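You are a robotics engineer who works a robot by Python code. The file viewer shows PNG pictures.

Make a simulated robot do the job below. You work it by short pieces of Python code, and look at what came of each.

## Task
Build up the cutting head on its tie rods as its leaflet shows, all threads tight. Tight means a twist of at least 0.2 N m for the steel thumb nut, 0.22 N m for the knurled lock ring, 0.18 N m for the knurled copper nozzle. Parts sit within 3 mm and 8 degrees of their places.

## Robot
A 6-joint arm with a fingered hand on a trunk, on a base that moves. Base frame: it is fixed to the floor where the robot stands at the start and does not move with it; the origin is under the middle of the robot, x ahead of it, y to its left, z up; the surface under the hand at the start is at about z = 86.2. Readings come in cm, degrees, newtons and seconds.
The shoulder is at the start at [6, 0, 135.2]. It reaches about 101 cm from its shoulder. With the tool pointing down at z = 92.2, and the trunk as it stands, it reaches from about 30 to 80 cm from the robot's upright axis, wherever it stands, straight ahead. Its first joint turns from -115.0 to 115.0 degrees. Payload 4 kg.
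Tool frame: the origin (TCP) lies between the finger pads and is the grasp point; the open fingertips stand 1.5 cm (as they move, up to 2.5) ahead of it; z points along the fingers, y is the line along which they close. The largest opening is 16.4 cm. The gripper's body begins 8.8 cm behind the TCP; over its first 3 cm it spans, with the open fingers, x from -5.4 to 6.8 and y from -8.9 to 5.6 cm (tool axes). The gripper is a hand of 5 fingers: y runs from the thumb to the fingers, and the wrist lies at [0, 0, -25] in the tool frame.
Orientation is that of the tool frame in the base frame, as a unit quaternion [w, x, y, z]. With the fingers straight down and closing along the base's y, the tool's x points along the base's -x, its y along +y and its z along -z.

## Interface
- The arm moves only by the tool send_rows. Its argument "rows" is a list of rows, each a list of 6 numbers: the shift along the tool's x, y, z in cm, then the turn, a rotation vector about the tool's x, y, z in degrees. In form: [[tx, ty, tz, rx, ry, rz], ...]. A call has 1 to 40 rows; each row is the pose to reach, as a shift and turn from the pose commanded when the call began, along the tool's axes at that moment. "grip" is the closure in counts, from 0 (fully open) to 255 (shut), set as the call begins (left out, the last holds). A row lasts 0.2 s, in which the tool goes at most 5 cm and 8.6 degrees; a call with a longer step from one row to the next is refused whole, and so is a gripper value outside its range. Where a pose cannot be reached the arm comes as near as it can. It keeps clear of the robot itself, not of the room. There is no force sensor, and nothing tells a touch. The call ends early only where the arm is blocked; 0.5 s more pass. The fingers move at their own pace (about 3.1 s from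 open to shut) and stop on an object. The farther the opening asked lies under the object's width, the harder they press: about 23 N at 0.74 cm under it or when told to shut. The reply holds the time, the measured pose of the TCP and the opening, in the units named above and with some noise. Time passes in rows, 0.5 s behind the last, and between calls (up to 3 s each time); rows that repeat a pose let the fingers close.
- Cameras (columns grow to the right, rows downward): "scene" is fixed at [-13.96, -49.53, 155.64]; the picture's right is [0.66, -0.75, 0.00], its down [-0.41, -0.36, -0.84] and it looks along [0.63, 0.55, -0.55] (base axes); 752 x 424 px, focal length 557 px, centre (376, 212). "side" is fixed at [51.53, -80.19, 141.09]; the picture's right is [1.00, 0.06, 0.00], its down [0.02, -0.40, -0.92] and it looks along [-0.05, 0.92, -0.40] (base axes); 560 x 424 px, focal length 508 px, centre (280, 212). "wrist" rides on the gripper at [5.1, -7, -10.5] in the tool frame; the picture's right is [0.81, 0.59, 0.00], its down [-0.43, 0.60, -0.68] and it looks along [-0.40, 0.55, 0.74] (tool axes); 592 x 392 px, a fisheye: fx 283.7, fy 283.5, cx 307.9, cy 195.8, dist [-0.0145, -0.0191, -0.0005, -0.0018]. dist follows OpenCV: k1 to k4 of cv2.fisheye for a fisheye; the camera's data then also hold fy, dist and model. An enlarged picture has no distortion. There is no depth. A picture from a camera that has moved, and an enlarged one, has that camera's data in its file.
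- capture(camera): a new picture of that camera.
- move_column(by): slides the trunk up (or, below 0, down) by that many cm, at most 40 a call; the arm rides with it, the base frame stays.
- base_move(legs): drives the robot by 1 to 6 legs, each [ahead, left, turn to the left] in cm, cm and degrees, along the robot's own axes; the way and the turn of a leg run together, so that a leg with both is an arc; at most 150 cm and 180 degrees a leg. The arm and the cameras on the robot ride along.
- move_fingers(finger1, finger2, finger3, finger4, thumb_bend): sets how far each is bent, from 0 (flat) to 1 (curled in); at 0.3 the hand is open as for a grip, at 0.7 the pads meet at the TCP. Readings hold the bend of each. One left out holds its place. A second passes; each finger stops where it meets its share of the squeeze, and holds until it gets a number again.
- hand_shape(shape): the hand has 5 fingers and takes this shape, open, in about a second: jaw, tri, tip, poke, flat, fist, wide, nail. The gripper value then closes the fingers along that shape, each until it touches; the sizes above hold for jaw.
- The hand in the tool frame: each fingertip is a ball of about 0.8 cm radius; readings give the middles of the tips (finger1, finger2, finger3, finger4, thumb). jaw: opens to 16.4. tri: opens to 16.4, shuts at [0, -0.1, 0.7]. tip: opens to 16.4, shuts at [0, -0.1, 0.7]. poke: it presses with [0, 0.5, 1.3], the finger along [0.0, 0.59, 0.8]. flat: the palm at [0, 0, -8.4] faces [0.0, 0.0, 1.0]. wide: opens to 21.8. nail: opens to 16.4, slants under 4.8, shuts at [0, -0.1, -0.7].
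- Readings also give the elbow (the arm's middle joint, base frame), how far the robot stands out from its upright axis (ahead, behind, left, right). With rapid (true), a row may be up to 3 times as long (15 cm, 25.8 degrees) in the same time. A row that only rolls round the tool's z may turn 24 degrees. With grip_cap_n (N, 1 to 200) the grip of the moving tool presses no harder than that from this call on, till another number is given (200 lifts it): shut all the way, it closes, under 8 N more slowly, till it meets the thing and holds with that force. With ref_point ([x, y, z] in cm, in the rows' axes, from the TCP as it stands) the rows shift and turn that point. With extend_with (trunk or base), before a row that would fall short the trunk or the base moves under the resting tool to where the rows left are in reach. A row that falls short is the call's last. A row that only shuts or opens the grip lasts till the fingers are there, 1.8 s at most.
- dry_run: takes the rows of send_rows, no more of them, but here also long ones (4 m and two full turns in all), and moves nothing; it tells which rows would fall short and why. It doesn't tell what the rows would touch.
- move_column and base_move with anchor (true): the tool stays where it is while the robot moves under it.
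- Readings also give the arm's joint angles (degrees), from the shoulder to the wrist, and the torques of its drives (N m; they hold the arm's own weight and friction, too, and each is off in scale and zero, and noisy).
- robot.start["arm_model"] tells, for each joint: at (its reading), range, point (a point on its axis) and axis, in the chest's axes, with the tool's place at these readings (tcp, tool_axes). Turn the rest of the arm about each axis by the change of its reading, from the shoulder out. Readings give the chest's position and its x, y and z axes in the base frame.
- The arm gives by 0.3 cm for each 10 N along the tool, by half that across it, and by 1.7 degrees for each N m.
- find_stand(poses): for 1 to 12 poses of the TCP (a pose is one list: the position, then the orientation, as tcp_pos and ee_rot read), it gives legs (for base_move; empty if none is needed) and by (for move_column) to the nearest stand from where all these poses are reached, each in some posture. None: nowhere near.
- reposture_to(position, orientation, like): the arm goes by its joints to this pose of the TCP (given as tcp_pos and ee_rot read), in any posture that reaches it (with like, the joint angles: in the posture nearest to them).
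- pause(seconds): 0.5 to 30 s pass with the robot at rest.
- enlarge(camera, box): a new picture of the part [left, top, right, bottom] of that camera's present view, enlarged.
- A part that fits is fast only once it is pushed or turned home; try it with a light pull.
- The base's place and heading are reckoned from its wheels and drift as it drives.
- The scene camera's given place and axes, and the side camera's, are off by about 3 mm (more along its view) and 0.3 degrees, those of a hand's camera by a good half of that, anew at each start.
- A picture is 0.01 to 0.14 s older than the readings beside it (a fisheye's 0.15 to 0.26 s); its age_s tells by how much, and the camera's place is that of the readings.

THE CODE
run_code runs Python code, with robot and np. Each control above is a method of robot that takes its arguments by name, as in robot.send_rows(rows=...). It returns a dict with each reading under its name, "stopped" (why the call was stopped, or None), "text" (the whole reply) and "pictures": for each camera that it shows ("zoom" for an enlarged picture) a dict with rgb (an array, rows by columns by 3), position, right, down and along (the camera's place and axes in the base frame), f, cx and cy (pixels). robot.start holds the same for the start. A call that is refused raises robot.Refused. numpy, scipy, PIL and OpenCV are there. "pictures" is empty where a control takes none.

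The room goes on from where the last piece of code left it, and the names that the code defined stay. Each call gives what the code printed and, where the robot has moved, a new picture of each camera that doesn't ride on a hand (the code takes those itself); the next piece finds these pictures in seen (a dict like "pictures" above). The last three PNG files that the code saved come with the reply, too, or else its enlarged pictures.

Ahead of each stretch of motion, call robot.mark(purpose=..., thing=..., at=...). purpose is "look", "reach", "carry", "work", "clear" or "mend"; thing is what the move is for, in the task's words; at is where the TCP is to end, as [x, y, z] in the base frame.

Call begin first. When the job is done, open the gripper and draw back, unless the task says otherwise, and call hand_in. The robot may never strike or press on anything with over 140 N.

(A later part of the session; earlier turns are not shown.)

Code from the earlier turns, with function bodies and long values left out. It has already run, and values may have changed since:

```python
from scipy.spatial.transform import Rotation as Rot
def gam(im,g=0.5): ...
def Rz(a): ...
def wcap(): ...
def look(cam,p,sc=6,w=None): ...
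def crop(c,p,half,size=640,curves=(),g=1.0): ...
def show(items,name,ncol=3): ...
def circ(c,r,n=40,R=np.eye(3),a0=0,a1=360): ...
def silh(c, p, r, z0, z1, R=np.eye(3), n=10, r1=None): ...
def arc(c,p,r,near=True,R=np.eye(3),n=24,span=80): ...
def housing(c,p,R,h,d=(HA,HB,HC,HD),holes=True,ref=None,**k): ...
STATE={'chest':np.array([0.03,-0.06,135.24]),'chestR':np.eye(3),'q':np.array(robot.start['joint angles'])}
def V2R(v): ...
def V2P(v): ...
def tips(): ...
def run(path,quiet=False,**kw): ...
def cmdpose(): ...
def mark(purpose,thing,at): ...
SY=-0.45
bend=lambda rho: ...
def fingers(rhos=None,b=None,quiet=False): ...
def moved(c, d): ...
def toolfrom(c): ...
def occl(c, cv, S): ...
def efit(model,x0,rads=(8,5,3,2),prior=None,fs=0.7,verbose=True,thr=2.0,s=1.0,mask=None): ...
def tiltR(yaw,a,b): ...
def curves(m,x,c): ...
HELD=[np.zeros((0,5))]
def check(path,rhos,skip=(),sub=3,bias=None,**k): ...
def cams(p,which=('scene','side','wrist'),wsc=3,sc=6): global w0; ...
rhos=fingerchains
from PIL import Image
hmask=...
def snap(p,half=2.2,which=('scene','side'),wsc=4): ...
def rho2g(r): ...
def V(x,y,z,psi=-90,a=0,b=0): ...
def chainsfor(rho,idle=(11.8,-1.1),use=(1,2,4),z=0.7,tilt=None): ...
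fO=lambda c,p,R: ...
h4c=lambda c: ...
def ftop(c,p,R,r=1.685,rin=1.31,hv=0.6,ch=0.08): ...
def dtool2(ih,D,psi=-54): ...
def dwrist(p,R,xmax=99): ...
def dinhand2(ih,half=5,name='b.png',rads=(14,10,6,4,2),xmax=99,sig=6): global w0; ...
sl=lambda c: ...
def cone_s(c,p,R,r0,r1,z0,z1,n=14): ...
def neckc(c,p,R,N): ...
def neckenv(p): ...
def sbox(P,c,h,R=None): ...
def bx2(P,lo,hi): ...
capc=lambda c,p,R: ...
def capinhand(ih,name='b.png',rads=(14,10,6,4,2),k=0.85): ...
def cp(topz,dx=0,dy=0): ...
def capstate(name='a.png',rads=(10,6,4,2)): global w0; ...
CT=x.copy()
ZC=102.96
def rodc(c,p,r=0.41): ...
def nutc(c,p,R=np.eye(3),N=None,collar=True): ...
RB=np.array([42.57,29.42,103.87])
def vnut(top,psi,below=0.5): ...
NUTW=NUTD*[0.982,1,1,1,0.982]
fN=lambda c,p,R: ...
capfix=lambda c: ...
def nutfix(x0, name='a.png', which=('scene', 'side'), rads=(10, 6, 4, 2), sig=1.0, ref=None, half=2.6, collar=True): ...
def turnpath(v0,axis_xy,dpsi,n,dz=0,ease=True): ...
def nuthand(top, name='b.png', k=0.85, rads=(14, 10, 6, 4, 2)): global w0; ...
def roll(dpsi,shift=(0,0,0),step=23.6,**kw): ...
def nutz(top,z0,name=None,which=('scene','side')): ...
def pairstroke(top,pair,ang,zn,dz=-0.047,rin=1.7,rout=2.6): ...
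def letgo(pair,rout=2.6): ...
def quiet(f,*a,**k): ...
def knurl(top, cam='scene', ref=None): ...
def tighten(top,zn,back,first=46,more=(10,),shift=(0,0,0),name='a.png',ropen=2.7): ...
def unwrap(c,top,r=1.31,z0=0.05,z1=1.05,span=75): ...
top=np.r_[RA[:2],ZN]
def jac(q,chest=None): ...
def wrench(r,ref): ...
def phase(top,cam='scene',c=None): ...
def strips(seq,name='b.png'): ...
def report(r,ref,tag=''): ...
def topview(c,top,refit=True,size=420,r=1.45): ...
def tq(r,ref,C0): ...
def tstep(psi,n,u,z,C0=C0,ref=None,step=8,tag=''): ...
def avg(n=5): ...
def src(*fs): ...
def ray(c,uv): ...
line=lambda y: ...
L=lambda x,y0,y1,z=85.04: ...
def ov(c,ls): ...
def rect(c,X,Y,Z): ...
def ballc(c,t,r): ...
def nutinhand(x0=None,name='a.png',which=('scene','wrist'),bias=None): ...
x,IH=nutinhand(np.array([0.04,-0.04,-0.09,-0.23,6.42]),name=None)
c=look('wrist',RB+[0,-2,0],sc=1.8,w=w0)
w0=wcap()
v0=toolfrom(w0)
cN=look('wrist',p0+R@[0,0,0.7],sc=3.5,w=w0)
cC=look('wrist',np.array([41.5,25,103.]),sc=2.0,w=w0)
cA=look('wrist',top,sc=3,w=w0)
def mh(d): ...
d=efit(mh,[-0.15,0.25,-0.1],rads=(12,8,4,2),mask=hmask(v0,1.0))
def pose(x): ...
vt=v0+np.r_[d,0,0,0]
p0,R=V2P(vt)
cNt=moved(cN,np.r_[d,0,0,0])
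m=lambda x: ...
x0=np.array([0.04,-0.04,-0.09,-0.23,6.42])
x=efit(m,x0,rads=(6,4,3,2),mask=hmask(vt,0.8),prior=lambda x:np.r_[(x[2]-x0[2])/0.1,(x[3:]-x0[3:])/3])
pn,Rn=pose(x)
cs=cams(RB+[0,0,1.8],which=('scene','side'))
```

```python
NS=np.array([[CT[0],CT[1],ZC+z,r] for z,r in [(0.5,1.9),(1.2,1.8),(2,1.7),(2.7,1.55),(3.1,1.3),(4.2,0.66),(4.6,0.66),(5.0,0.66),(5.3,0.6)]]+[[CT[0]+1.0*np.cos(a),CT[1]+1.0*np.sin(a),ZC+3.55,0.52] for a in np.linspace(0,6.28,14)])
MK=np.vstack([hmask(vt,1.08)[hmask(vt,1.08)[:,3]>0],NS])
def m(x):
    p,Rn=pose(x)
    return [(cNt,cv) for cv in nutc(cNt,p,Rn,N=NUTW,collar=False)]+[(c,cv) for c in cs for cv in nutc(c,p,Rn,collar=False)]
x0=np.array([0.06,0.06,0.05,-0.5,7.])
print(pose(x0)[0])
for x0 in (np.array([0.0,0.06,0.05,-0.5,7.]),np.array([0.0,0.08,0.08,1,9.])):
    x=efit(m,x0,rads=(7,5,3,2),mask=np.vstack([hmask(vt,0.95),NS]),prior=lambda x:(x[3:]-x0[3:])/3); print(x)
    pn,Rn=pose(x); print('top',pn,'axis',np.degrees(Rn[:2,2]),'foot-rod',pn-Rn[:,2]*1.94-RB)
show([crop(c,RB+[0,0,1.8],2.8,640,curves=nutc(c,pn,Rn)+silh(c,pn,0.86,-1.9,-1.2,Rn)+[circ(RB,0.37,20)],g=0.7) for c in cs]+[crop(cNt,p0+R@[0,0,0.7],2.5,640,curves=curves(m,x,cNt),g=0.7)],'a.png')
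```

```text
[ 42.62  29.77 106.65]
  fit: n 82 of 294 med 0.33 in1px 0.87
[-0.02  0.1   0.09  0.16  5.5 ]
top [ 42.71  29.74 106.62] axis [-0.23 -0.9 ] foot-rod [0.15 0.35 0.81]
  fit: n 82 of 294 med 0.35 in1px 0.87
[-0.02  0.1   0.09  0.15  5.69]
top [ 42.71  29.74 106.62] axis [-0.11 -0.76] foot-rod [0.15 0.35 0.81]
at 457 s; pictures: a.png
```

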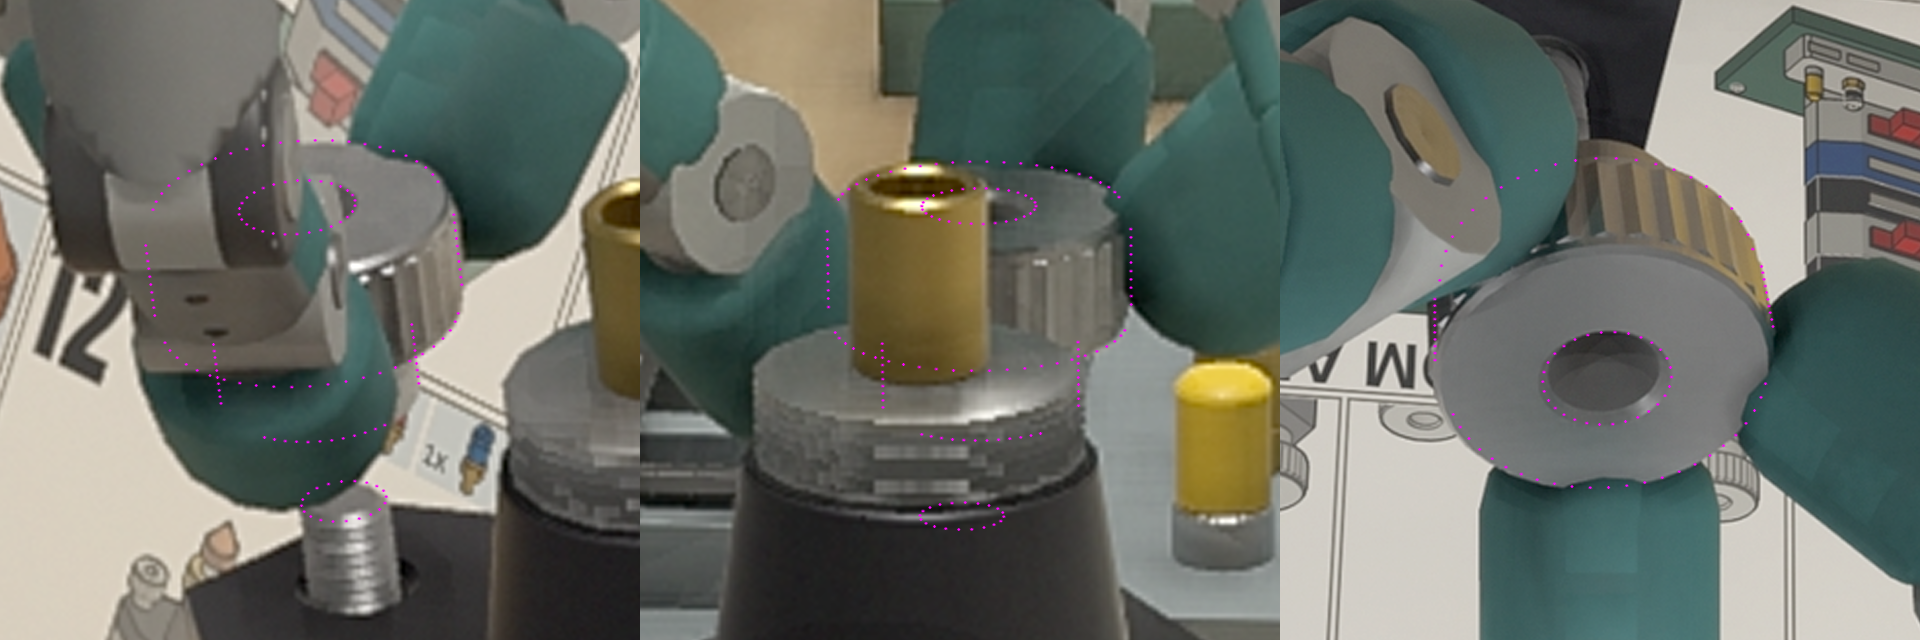

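```python
XN=x.copy()
def nut2fix(name='a.png',dg=None,rads=(7,5,3,2),fitnut=True):
    global XN,pn,Rn,vt,IH
    w=wcap(); v0=toolfrom(w); cC=look('wrist',np.array([41.5,25,103.]),sc=2.0,w=w); cA=look('wrist',top,sc=3,w=w)
    def mh(d):
        a=moved(cC,np.r_[d,0,0,0]); b=moved(cA,np.r_[d,0,0,0])
        return [(a,cv) for cv in housing(a,np.r_[CT[:2],ZC],tiltR(SY,0,0),1.3,holes=False)]+[(b,cv) for cv in nutc(b,top,N=NUTW,collar=False)]
    d0=STATE['meas'][:3]+[-0.08,0.24,-0.02]-v0[:3]
    d=efit(mh,d0,rads=(10,6,4,2),mask=hmask(v0+np.r_[d0,0,0,0],1.0),prior=lambda d:(d-d0)/0.3); vt=v0+np.r_[d,0,0,0]; p0,R=V2P(vt); print('true',vt,'true-meas',vt[:3]-STATE['meas'][:3])
    cN=moved(look('wrist',V2P(v0)[0]+R@[0,0,0.7],sc=3.5,w=w),np.r_[d,0,0,0]); cs=[look(k,p0-[0,0,1],sc=6) for k in('scene','side')]
    pose=lambda x:(p0+R@x[:3], R@Rot.from_rotvec(np.radians([x[4],x[3],0])).as_matrix()@np.diag([1,-1,-1]))
    def m(x):
        p,Rn=pose(x); return [(cN,cv) for cv in nutc(cN,p,Rn,N=NUTW,collar=False)]+[(c,cv) for c in cs for cv in nutc(c,p,Rn,collar=False)]
    x0=XN.copy(); x=efit(m,x0,rads=rads,mask=np.vstack([hmask(vt,0.95),NS]),prior=lambda x:np.r_[(x[3:]-x0[3:])/2,(x[:3]-x0[:3])/0.15]); XN=x
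    pn,Rn=pose(x); IH=(x[:3],R.T@Rn); print('in hand',x,'top',pn,'axis',np.degrees(Rn[:2,2]),'foot-rod',pn-Rn[:,2]*1.94-RB)
    show([crop(c,pn-[0,0,1.3],2.8,640,curves=nutc(c,pn,Rn)+silh(c,pn,0.86,-1.9,-1.2,Rn)+[circ(RB,0.37,20)],g=0.7) for c in cs]+[crop(cN,p0+R@[0,0,0.7],2.5,640,curves=curves(m,x,cN),g=0.7)],name)
c=STATE['cmd']; r=run([c+[-0.08,-0.2,-0.25,0,0,0],c+[-0.11,-0.27,-0.55,0,0,0]]); REF2=np.array(r['joint torques'])
nut2fix()
```

```text
t 457.5 stopped None | meas [ 42.62  29.13 106.18 -45.22   0.34  -6.19] off [ 0.01  0.19  0.07 -0.22  0.12  0.23] | w 8.56 bend [0.17, 0.65, 0.65, 0.13, 0.64]
   q [-33.5, 11.8, 0.0, 128.8, 2.9, 33.3, -13.6] tq [-0.89, -14.22, 0.17, -4.72, 0.12, -0.21, 0.04]
  fit: n 205 of 248 med 0.44 in1px 0.83
true [ 42.54  29.22 106.18 -45.25   0.3   -6.25] true-meas [-0.08  0.09 -0.  ]
  fit: n 67 of 294 med 0.41 in1px 0.85
in hand [ 0.03 -0.   -0.05 -0.23  5.2 ] top [ 42.51  29.24 106.23] axis [-0.7 -0.8] foot-rod [-0.03 -0.15  0.42]
at 458 s; pictures: scene, side, a.png
```

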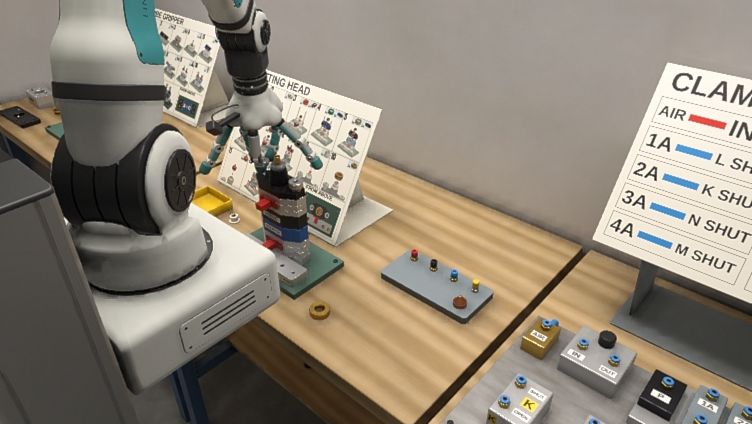

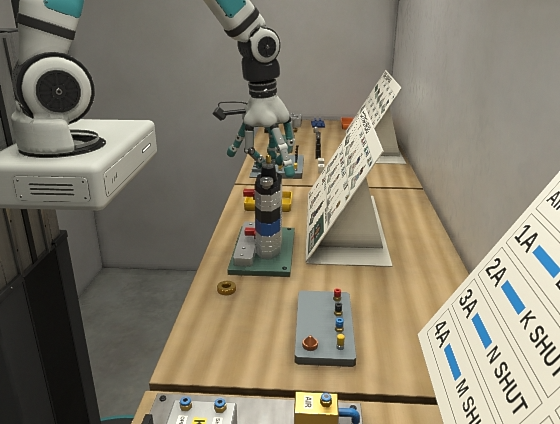

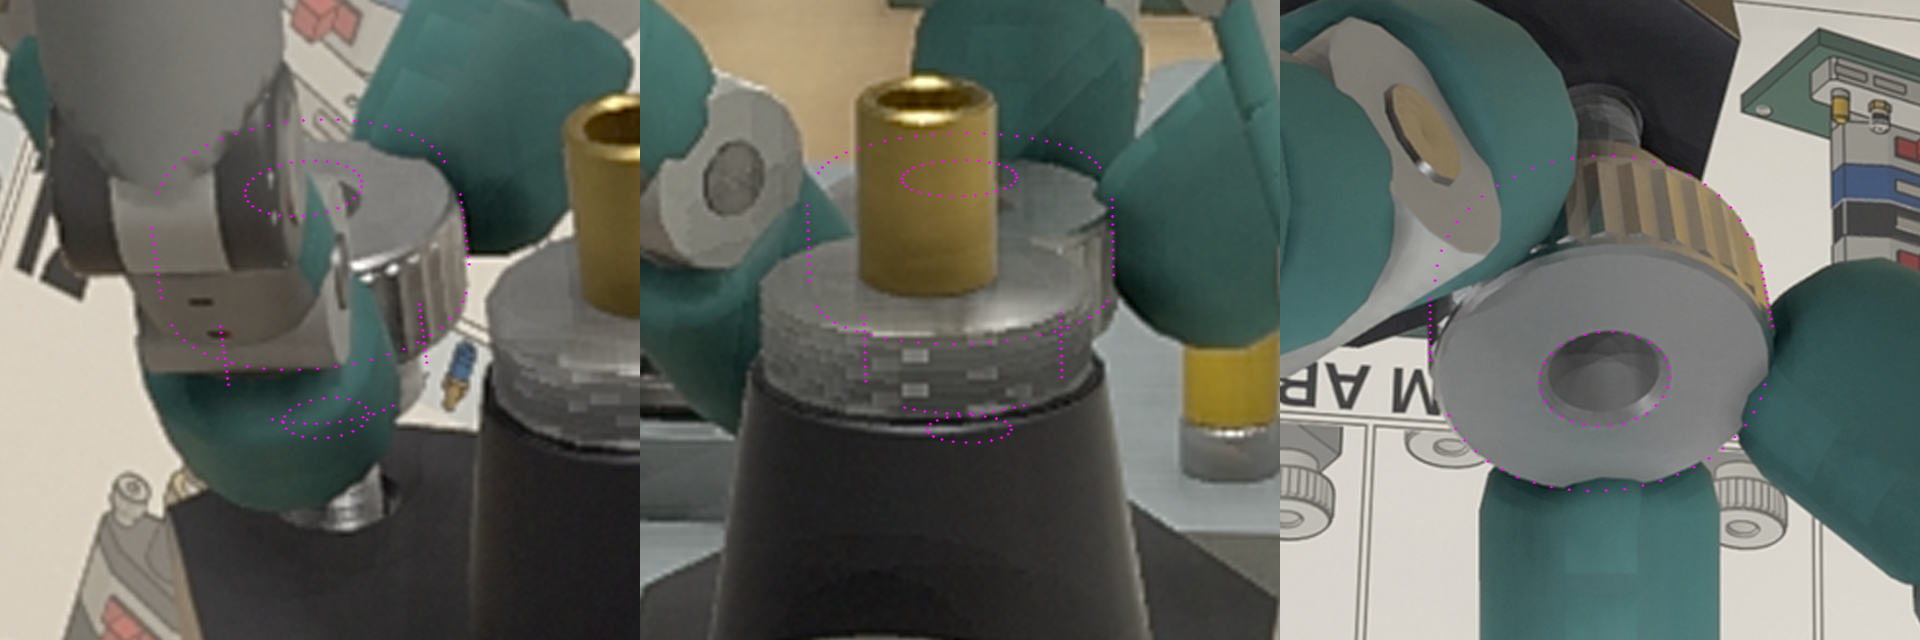

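```python
XN=np.array([-0.0,0.08,0.1,0.1,5.6])
c=STATE['cmd']; r=run([c+[0.03,0.08,-0.15,0,0,0],c+[0.03,0.08,-0.4,0,0,0],c+[0.03,0.08,-0.66,0,0,0]]); report(r,REF2)
nut2fix(rads=(5,4,3,2))
```

```text
t 458.5 stopped None | meas [ 42.6   29.2  105.46 -45.12   0.28  -6.34] off [-0.04  0.18  0.01 -0.12  0.05  0.08] | w 8.56 bend [0.17, 0.65, 0.65, 0.13, 0.64]
   q [-33.5, 12.7, 0.0, 128.9, 3.0, 32.2, -13.7] tq [0.1, -13.59, 0.69, -3.42, 0.14, 0.16, -0.03]
 458.5 None psi -45 tq7 -0.03 Mz 0.06 F u -0.6 n -1.7 up -1.3 off [-0.04  0.18  0.01] 
     rho [10.46  1.89  1.94 11.15  1.78] z [-0.01  0.55  0.6  -0.69  0.64] lag [0. 2. 1. 0. 0.]
  fit: n 213 of 248 med 0.45 in1px 0.85
true [ 42.56  29.31 105.53 -45.17   0.28  -6.25] true-meas [-0.04  0.11  0.07]
  fit: n 70 of 294 med 0.38 in1px 0.91
in hand [ 0.04  0.   -0.05  0.47  5.36] top [ 42.53  29.33 105.58] axis [-0.11 -1.16] foot-rod [-0.04 -0.05 -0.23]
at 458 s; pictures: scene, side, a.png
```

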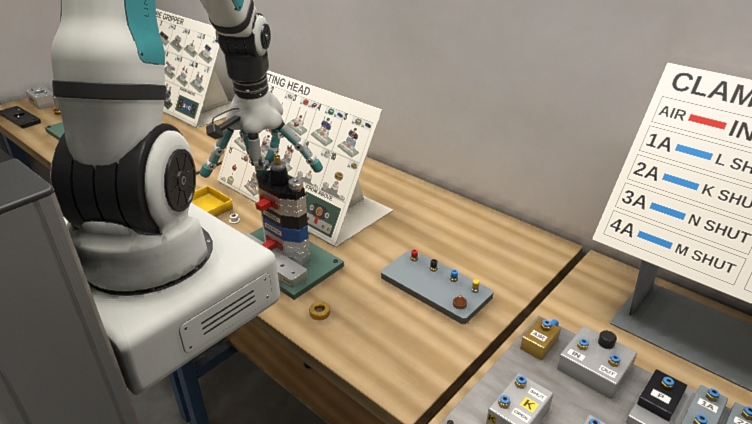

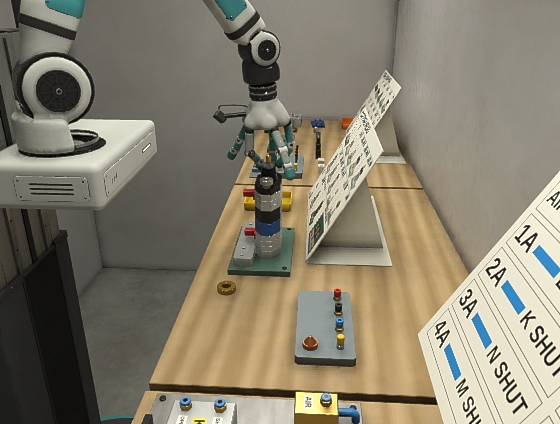

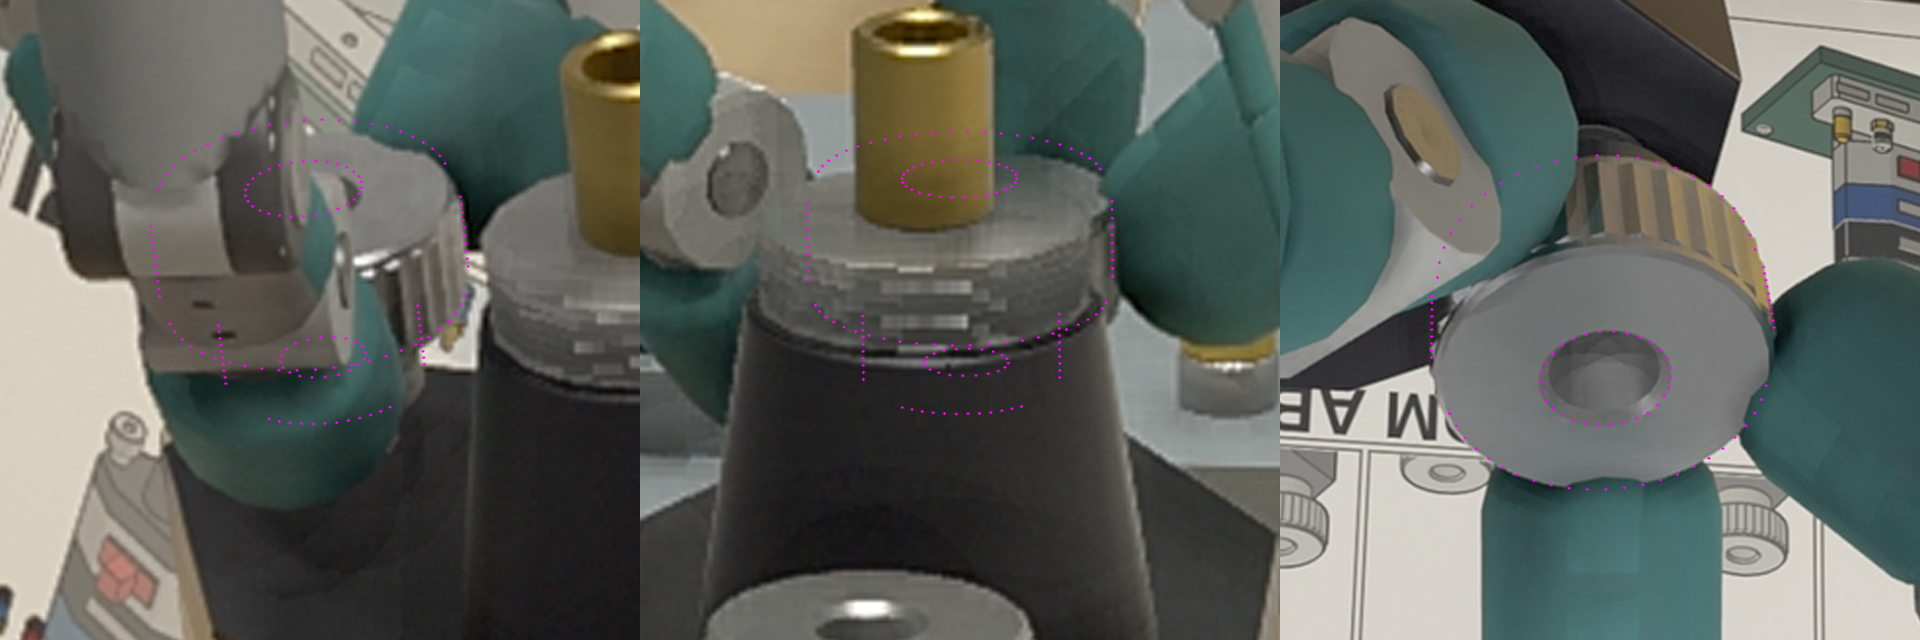

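```python
mark('work','second steel thumb nut',[RB[0],RB[1],105.1])
r=fingers(b=[0,None,None,0,None]); report(r,REF2)
def about(c,ctr,dpsi,dz=0,step=8.2):
    n=int(np.ceil(abs(dpsi)/step)); P=[]
    for k in range(1,n+1):
        a=dpsi*k/n; v=c.copy(); v[:2]=ctr+Rz(a)[:2,:2]@(c[:2]-ctr); v[3]+=a; v[2]+=dz*min(1,2*k/n); P.append(v)
    return np.array(P)
c=STATE['cmd']; ctr=(c[:3]+V2R(c)@[0,0.06,0.6])[:2]
STATE['bias']=np.r_[vt[:3]-c[:3],0,0,0]+[0,0,-0.07,0,0,0]
path=about(c,ctr,-62,-0.12); HELD[0]=np.zeros((0,5)); q=check(path,rhos(),top=5,skip=('rod2',))
```

```text
t 459.4 stopped None | meas [ 42.59  29.19 105.45 -45.12   0.28  -6.34] off [-0.05  0.17 -0.   -0.12  0.05  0.08] | w 8.54 bend [0.17, 0.65, 0.65, 0.03, 0.64]
   q [-33.5, 12.7, 0.0, 128.9, 3.0, 32.3, -13.7] tq [0.1, -13.45, 0.17, -3.6, 0.02, 0.4, 0.01]
[[  10.44    1.99    1.94   11.65    1.78]
 [ -18.31   55.03  124.92 -162.31  -90.  ]
 [  -0.04    0.62    0.6    -1.11    0.64]]
 459.4 None psi -45 tq7 0.01 Mz 0.02 F u -0.9 n -2.5 up 0.1 off [-0.05  0.17 -0.  ] 
     rho [10.44  1.99  1.94 11.65  1.78] z [-0.04  0.62  0.6  -1.11  0.64] lag [ 0. -1.  1.  0.  0.]
 rows 8 | every row is in reach
 clear: [(0.48, 'neck', 'f3', 24), (0.6, 'nutA', 'f4', 11), (0.75, 'stack', 'thumb', 17), (1.98, 'rod1', 'f4', 11), (3.59, 'drawerB', 'thumb', 5)]
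 q end [-38.  14.   0. 127.  -9.  35.  62.] min [-38.  13.   0. 127.  -9.  32. -14.] max [-34.  14.   0. 129.   3.  35.  62.] ik err 0.00
at 459 s; pictures: scene, side
```

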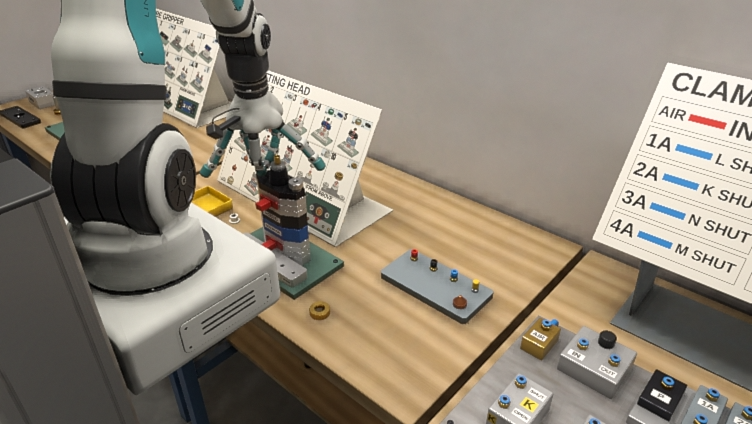

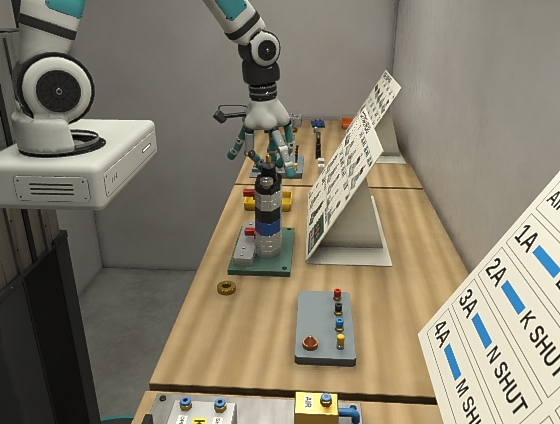

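```python
path=about(c,ctr,-62,-0.2)
r=run(path); report(r,REF2)
XN=np.array([-0.0,0.08,0.1,0.1,5.6]); nut2fix(rads=(6,4,3,2))
```

```text
t 461.4 stopped None | meas [  42.68   29.25  105.42 -106.95    0.04   -6.31] off [ 0.07  0.11  0.17  0.05 -0.19  0.11] | w 8.45 bend [0.17, 0.65, 0.65, 0.01, 0.64]
   q [-37.6, 14.1, 0.0, 127.0, -8.6, 35.4, 61.5] tq [-0.73, -13.18, 0.21, -3.63, 0.16, 0.21, -0.04]
 461.4 None psi -107 tq7 -0.04 Mz 0.07 F u -1.2 n -0.9 up -1.1 off [0.07 0.11 0.17] 
     rho [10.3   1.94  1.89 11.65  1.73] z [ 0.08  0.62  0.56 -1.11  0.43] lag [0. 5. 3. 0. 3.]
  fit: n 54 of 248 med 0.45 in1px 0.83
true [  42.56   29.32  105.18 -106.98   -0.03   -6.25] true-meas [-0.12  0.07 -0.24]
  fit: n 58 of 294 med 0.28 in1px 0.93
in hand [ 0.12 -0.02 -0.22 -0.39  5.41] top [ 42.56  29.45 105.39] axis [-0.68  0.64] foot-rod [ 0.01  0.01 -0.42]
at 461 s; pictures: scene, side, a.png
```

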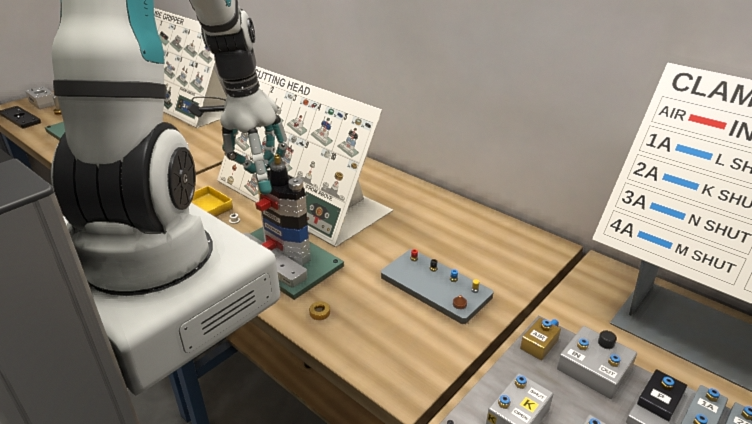

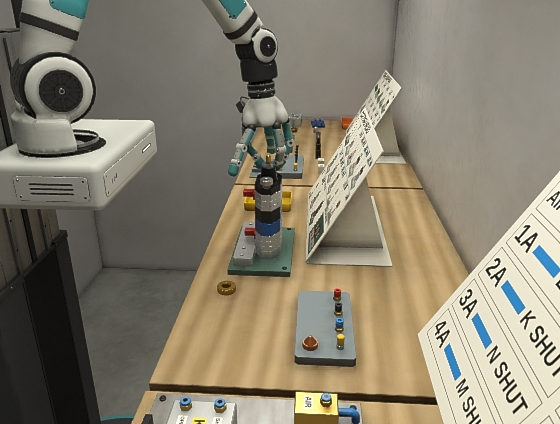

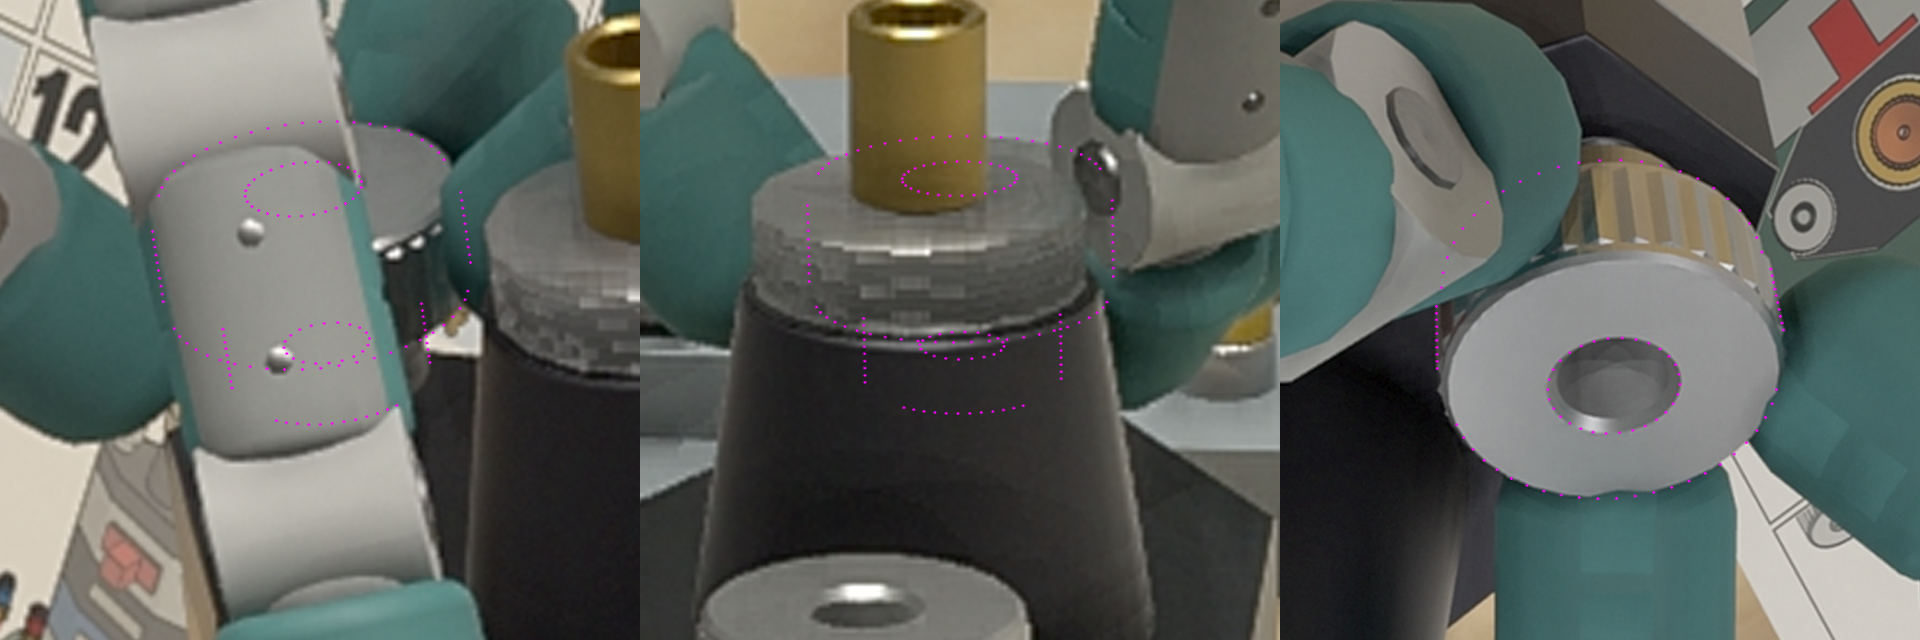

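```python
c=STATE['cmd'].copy(); up=V(42.63,29.17,105.55,-107)
r=run([c+[0,0,0.12,0,0,0],c+[0,0,0.15,0,0,0]]) if False else None
path=np.array([c+[0,0,0.1,0,0,0],c+[0,0,0.2,0,0,0],up+[0,0,0,5,0,0]]+[up+[0,0,0,5+63.5*k/3,0,0] for k in(1,2,3)])
q=check(path,chainsfor(2.6),top=4,skip=('rod2',),bias=np.array([-0.06,0.25,-0.03,0,0,0]))
r=run(path,grip=rho2g(2.6),grip_cap_n=22); print(tips()); STATE['cmd']=cmdpose(); print(STATE['cmd'])
top2=np.array([RB[0],RB[1],105.39]); off=nuthand(top2)
S=snap(top2-[0,0,1],half=3,which=('scene','side')); show(S,'a.png')
```

```text
rows 6 | every row is in reach
 clear: [(0.34, 'neck', 'f3', 0), (0.81, 'stack', 'thumb', 0), (1.14, 'nutA', 'f4', 13), (2.5, 'rod1', 'f4', 13)]
 q end [-35.  16.   0. 124.   0.  40. -17.] min [-38.  14.   0. 124.  -9.  35. -17.] max [-35.  16.   0. 127.   0.  40.  62.] ik err 0.00
t 463.0 stopped None | meas [ 42.58  29.24 105.48 -38.17   0.14   0.29] off [-0.05  0.07 -0.07  0.33  0.14  0.29] | w 3.52 bend [0.11, 0.61, 0.62, 0.0, 0.61]
   q [-34.5, 16.0, 0.0, 123.8, 0.2, 40.4, -17.4] tq [-0.91, -15.26, 0.25, -4.72, 0.2, 0.12, 0.01]
[[  11.14    2.57    2.58   11.92    2.52]
 [ -17.88   55.63  126.96 -162.26  -89.09]
 [  -0.47    0.68    0.61   -1.16    0.7 ]]
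[ 42.61  29.23 105.54 -38.49   0.02  -0.01]
  hand axis - nut [-0.06 -0.  ] | meas [ 42.58  29.24 105.48] true-meas [-0.07  0.18]
at 463 s; pictures: scene, side, b.png, a.png
```

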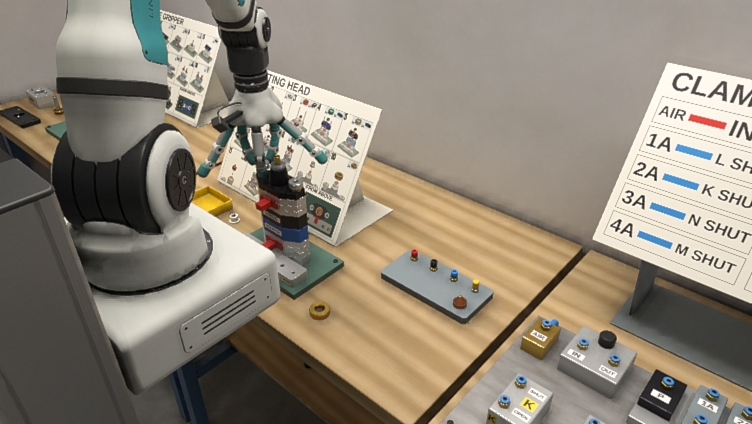

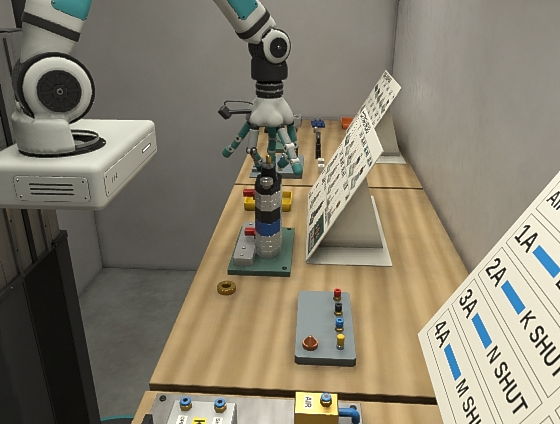

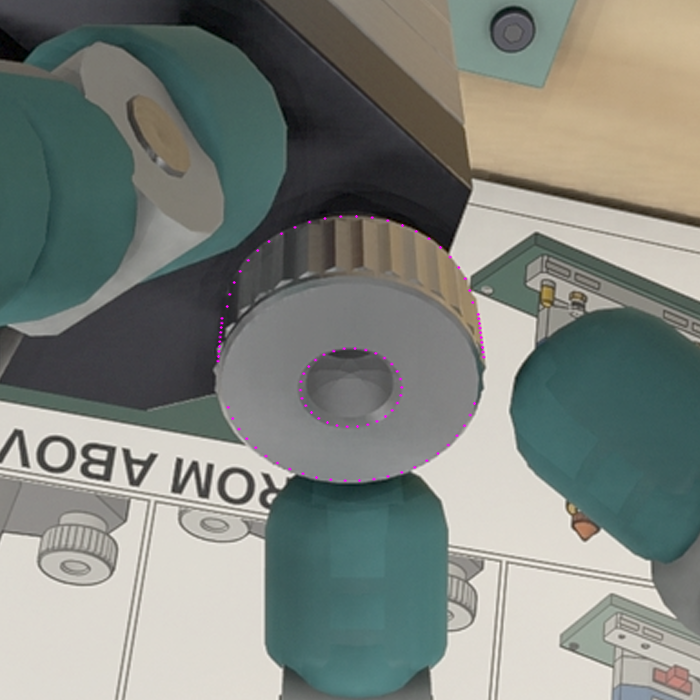

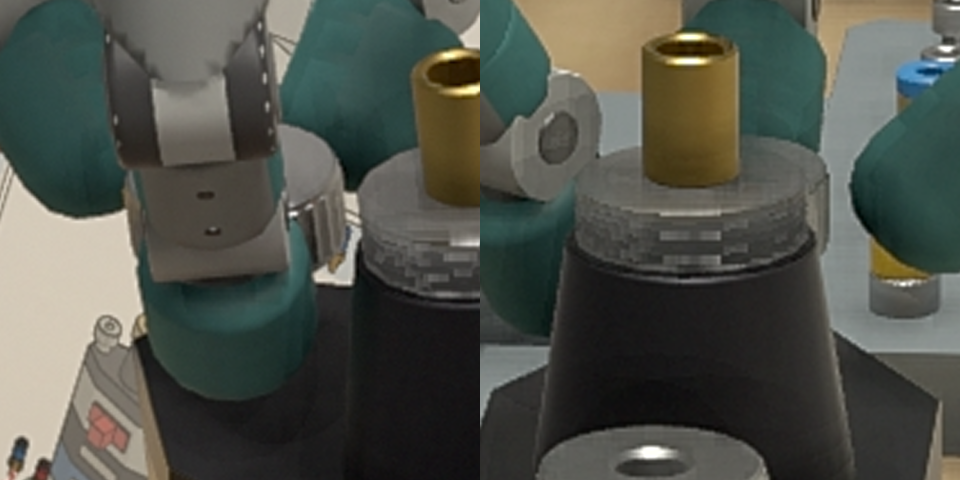

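```python
REF2=np.array(r['joint torques']); REF2[6]=0.0
r=fingers(b=[0,None,0,0,None])
r=fingers([None,1.7,None,None,1.7]); report(r,REF2)
c=STATE['cmd']; P=np.array([c+[0.04,0,0,-138*k/6,0,0] for k in range(1,7)])
q=check(P,rhos(),top=5,skip=('rod2',),bias=np.array([-0.1,0.19,-0.08,0,0,0]))
```

```text
t 464.3 stopped None | meas [ 42.6   29.24 105.46 -38.54   0.14   0.29] off [-0.01  0.01 -0.08 -0.05  0.12  0.3 ] | w 10.68 bend [0.0, 0.61, 0.4, 0.04, 0.61]
   q [-34.5, 16.0, 0.0, 123.8, 0.2, 40.4, -17.2] tq [0.12, -15.61, 0.46, -4.81, 0.14, 0.01, -0.03]
[[  12.54    2.57    6.87   11.68    2.62]
 [ -18.22   55.63  125.52 -162.05  -89.13]
 [  -1.71    0.68    1.04   -0.94    0.61]]
t 465.6 stopped None | meas [ 42.55  29.28 105.43 -38.54   0.18   0.18] off [-0.06  0.05 -0.11 -0.05  0.16  0.19] | w 10.69 bend [0.0, 0.65, 0.1, 0.04, 0.64]
   q [-34.5, 16.0, 0.0, 123.8, 0.2, 40.3, -17.2] tq [0.54, -15.97, 0.19, -4.67, -0.16, -0.14, 0.01]
[[  12.38    1.88   11.37   11.68    1.75]
 [ -18.07   53.43  125.73 -162.05  -92.29]
 [  -1.61    0.67   -0.93   -0.94    0.58]]
 465.6 None psi -38 tq7 0.01 Mz -0.02 F u -2.8 n -0.3 up -0.5 off [-0.06  0.05 -0.11] 
     rho [12.38  1.88 11.37 11.68  1.75] z [-1.61  0.67 -0.93 -0.94  0.58] lag [0. 1. 0. 0. 2.]
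 rows 6 | every row is in reach
 clear: [(0.63, 'neck', 'thumb', 0), (0.77, 'nutA', 'f3', 14), (1.04, 'stack', 'f2', 18), (2.08, 'rod1', 'f3', 14), (3.86, 'drawerB', 'thumb', 1)]
 q end [-35.  16.   0. 124.   0.  40. 121.] min [-35.  16.   0. 124.   0.  40. -17.] max [-35.  16.   0. 124.   0.  40. 121.] ik err 0.00
at 466 s; pictures: scene, side
```

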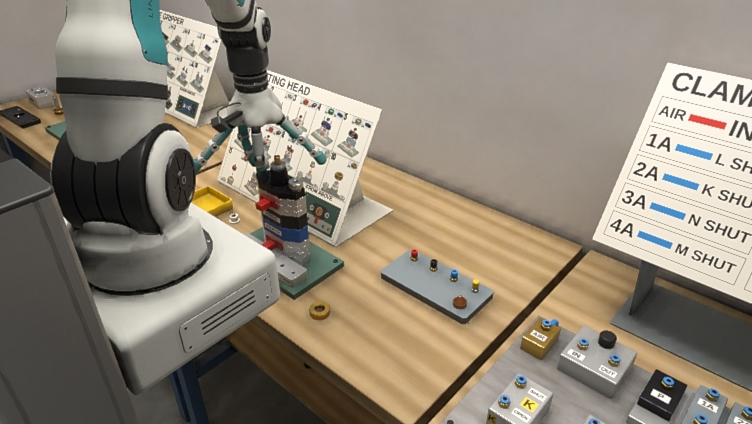

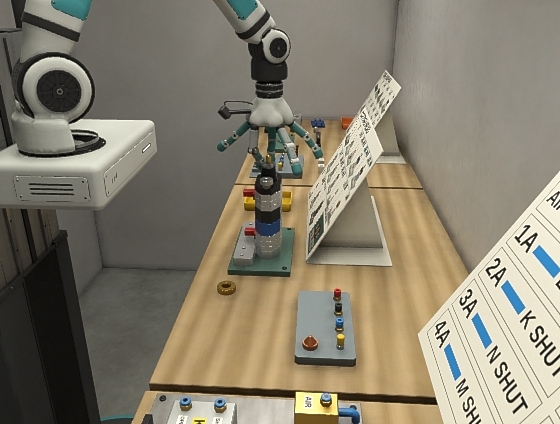

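```python
def nz2(z0,name='a.png'):
    c=look('scene',np.r_[RB[:2],z0-1],sc=6)
    m=lambda x:[(c,cv) for cv in nutc(c,np.r_[RB[:2]+x[1]*np.array([.66,-.75]),x[0]],collar=False)]
    x=efit(m,[z0,0.03],rads=(6,4,3,2),mask=np.vstack([hmask(k=1.0),NS]),verbose=False)
    if name: show([crop(c,np.r_[RB[:2],x[0]-1.2],2.6,700,curves=curves(m,x,c),g=0.7)],name)
    return x
r=roll(-138,shift=(0.04,0,-0.05)); report(r,REF2)
r=fingers(b=[0,bend(2.6),0,0,bend(2.6)])
print(nz2(105.34))
```

```text
t 467.5 stopped None | meas [  42.82   29.24  105.33 -176.56   -0.35   -0.1 ] off [ 0.17  0.01 -0.16 -0.07 -0.37 -0.09] | w 10.68 bend [0.0, 0.65, 0.04, 0.04, 0.64]
   q [-34.4, 16.2, 0.0, 123.6, 0.3, 40.4, 120.9] tq [-0.63, -15.21, -0.04, -3.78, 0.21, 0.57, 0.06]
 467.5 None psi -176 tq7 0.06 Mz -0.06 F u -1.5 n 1.3 up 0.4 off [ 0.17  0.01 -0.16] 
     rho [12.38  1.92 11.7  11.68  1.75] z [-1.61  0.69 -1.01 -0.94  0.58] lag [ 0.  8. -0.  0.  2.]
t 468.4 stopped None | meas [  42.75   29.25  105.5  -176.56   -0.35   -0.1 ] off [ 0.1   0.02  0.01 -0.07 -0.37 -0.09] | w 10.58 bend [0.0, 0.61, 0.05, 0.04, 0.61]
   q [-34.4, 16.2, 0.0, 123.6, 0.3, 40.4, 120.8] tq [-0.01, -15.55, 0.2, -4.34, 0.13, 0.0, -0.02]
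[[  12.38    2.67   11.61   11.68    2.59]
 [ -18.07   53.52  125.72 -162.05  -90.  ]
 [  -1.61    0.54   -0.97   -0.94    0.59]]
[105.38   0.  ]
at 468 s; pictures: scene, side, a.png
```

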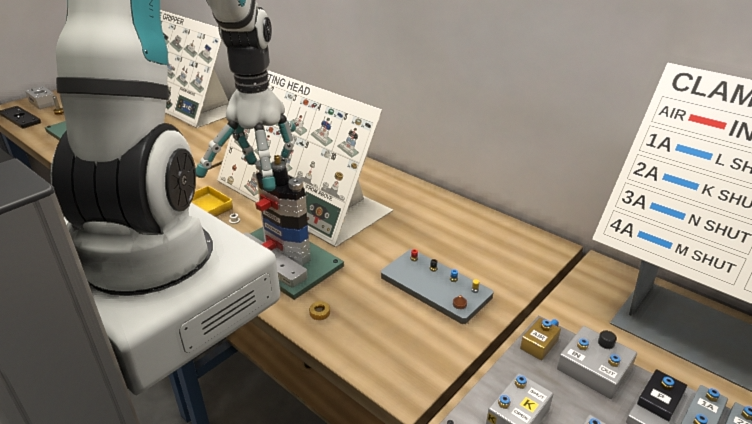

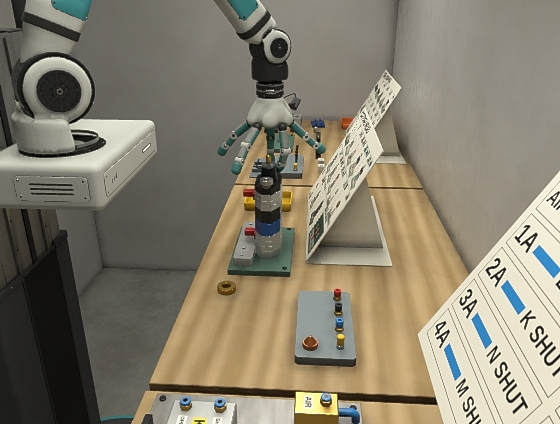

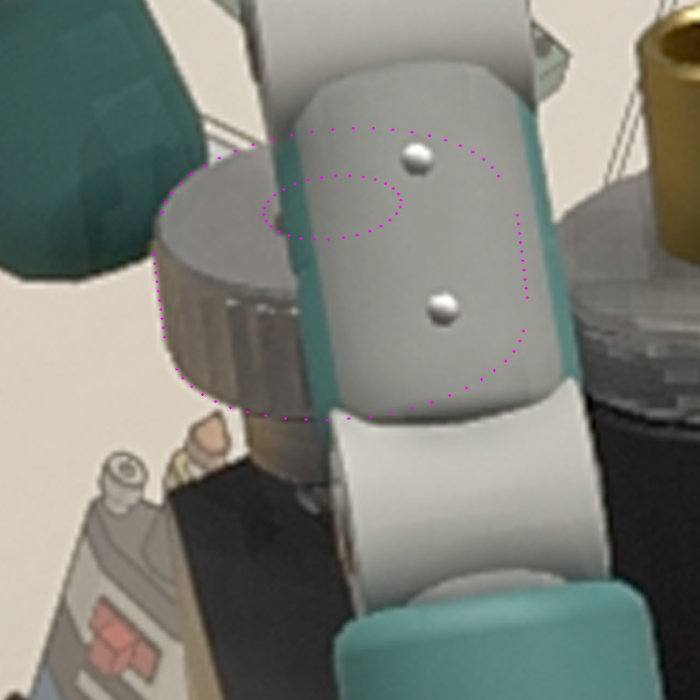

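```python
ZS=[105.38]
def stroke2():
    r0,r1,r2,T=pairstroke(RB,(1,4),138,None)
    import io,contextlib
    with contextlib.redirect_stdout(io.StringIO()): r3=fingers(b=[0,bend(2.6),0,0,bend(2.6)])
    z=nz2(ZS[-1]-0.04); ZS.append(round(z[0],3))
    print(r2['clock'],r0['stopped'],r2['stopped'],'tq7',r2['joint torques'][6],'tips',T.round(2).tolist(),'z',z.round(3),'cmd z',STATE['cmd'][2].round(2),'f4',r3['bend'])
    return r2,T
for i in range(3): stroke2()
```

```text
473.0 None None tq7 0.05 tips [[1.93, 1.76], [46.47, -87.72], [0.71, 0.5]] z [105.34  -0.  ] cmd z 105.45 f4 [0.0, 0.61, 0.05, 0.04, 0.61]
478.4 None None tq7 0.02 tips [[1.89, 1.85], [49.07, -88.45], [0.7, 0.72]] z [105.29  -0.  ] cmd z 105.4 f4 [0.0, 0.61, 0.05, 0.04, 0.61]
484.2 None None tq7 -0.08 tips [[1.83, 1.93], [49.43, -90.3], [0.71, 0.64]] z [105.25   0.  ] cmd z 105.35 f4 [0.0, 0.61, 0.05, 0.04, 0.61]
at 485 s; pictures: scene, side, a.png
```

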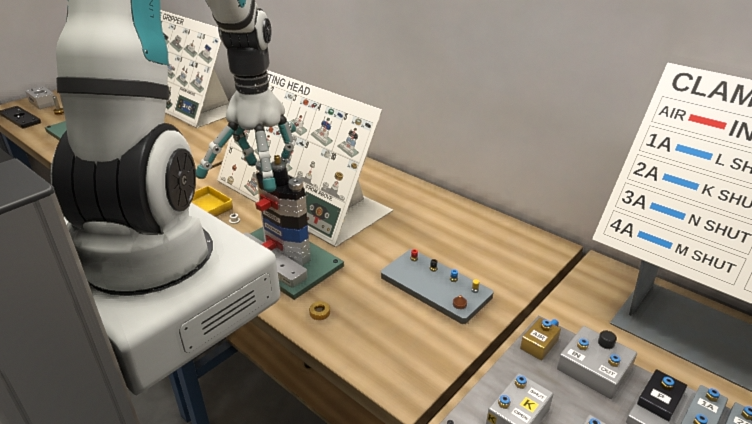

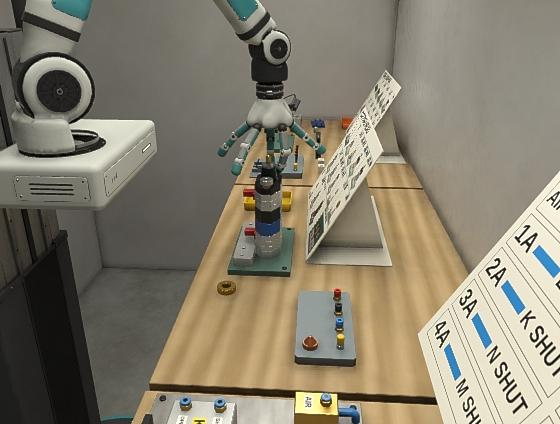

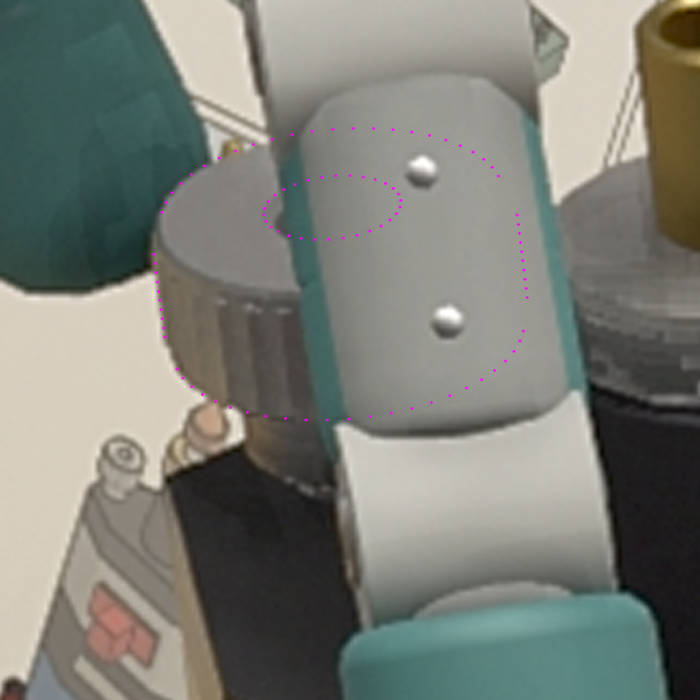

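```python
for i in range(9):
    r2,T=stroke2()
    if ZS[-2]-ZS[-1]<0.028 or T[1,0]<40 or ZS[-1]<104.905: break
print(ZS)
```

```text
489.6 None None tq7 -0.11 tips [[1.85, 1.88], [58.45, -89.39], [0.57, 0.8]] z [105.23  -0.  ] cmd z 105.31 f4 [0.0, 0.61, 0.05, 0.04, 0.61]
[105.38, np.float64(105.342), np.float64(105.291), np.float64(105.249), np.float64(105.228)]
at 491 s; pictures: scene, side, a.png
```

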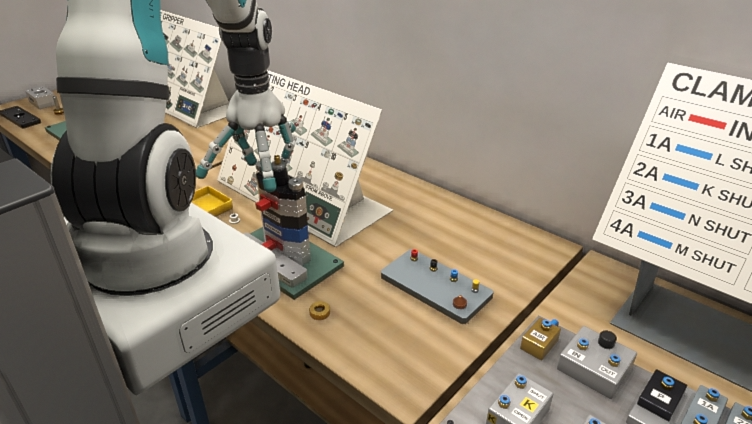

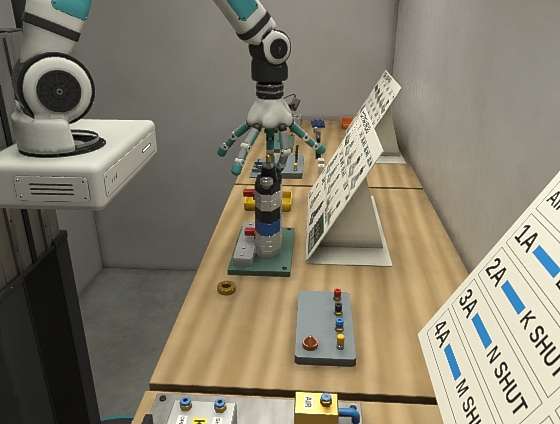

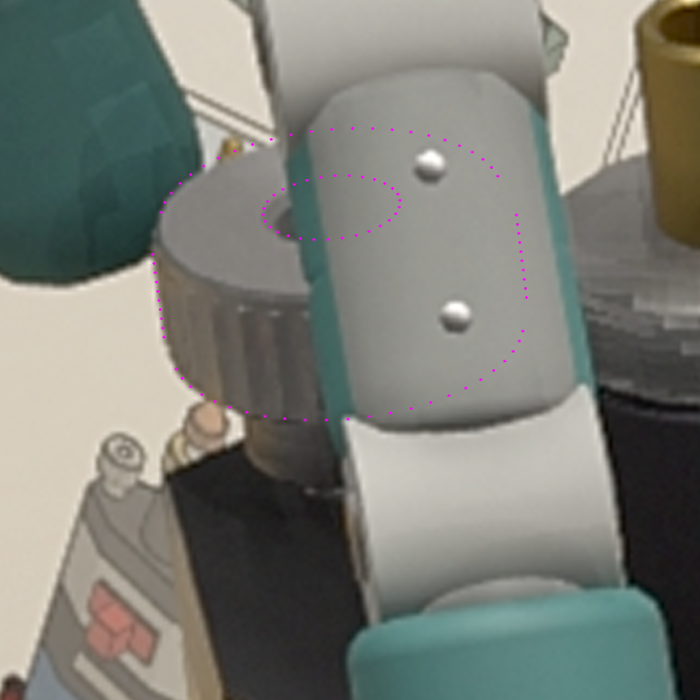

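```python
ZS[-1]=105.205
for i in range(6):
    r2,T=stroke2()
    if T[1,0]<38 or ZS[-1]<104.92: break
print(np.array(ZS))
```

```text
495.2 None None tq7 0.05 tips [[1.85, 1.78], [51.15, -88.71], [0.81, 0.74]] z [105.17  -0.  ] cmd z 105.26 f4 [0.0, 0.61, 0.05, 0.04, 0.61]
500.8 None None tq7 0.01 tips [[1.84, 1.9], [54.93, -86.99], [0.66, 0.56]] z [105.1   0. ] cmd z 105.21 f4 [0.0, 0.61, 0.05, 0.04, 0.61]
506.6 None None tq7 0.1 tips [[1.76, 1.81], [52.87, -89.37], [0.84, 0.61]] z [105.07   0.  ] cmd z 105.17 f4 [0.0, 0.61, 0.05, 0.04, 0.61]
512.1 None None tq7 0.1 tips [[1.8, 1.84], [45.67, -89.38], [0.67, 0.71]] z [105.02   0.  ] cmd z 105.12 f4 [0.0, 0.61, 0.05, 0.04, 0.6]
517.7 None None tq7 0.0 tips [[1.82, 1.85], [52.13, -90.93], [0.7, 0.42]] z [104.96  -0.  ] cmd z 105.07 f4 [0.0, 0.61, 0.05, 0.04, 0.6]
523.2 None None tq7 0.01 tips [[1.99, 1.43], [54.4, -90.4], [0.83, 0.66]] z [104.93   0.  ] cmd z 105.02 f4 [0.0, 0.61, 0.05, 0.04, 0.61]
[105.38 105.34 105.29 105.25 105.2  105.17 105.1  105.07 105.02 104.96 104.93]
at 524 s; pictures: scene, side, a.png
```

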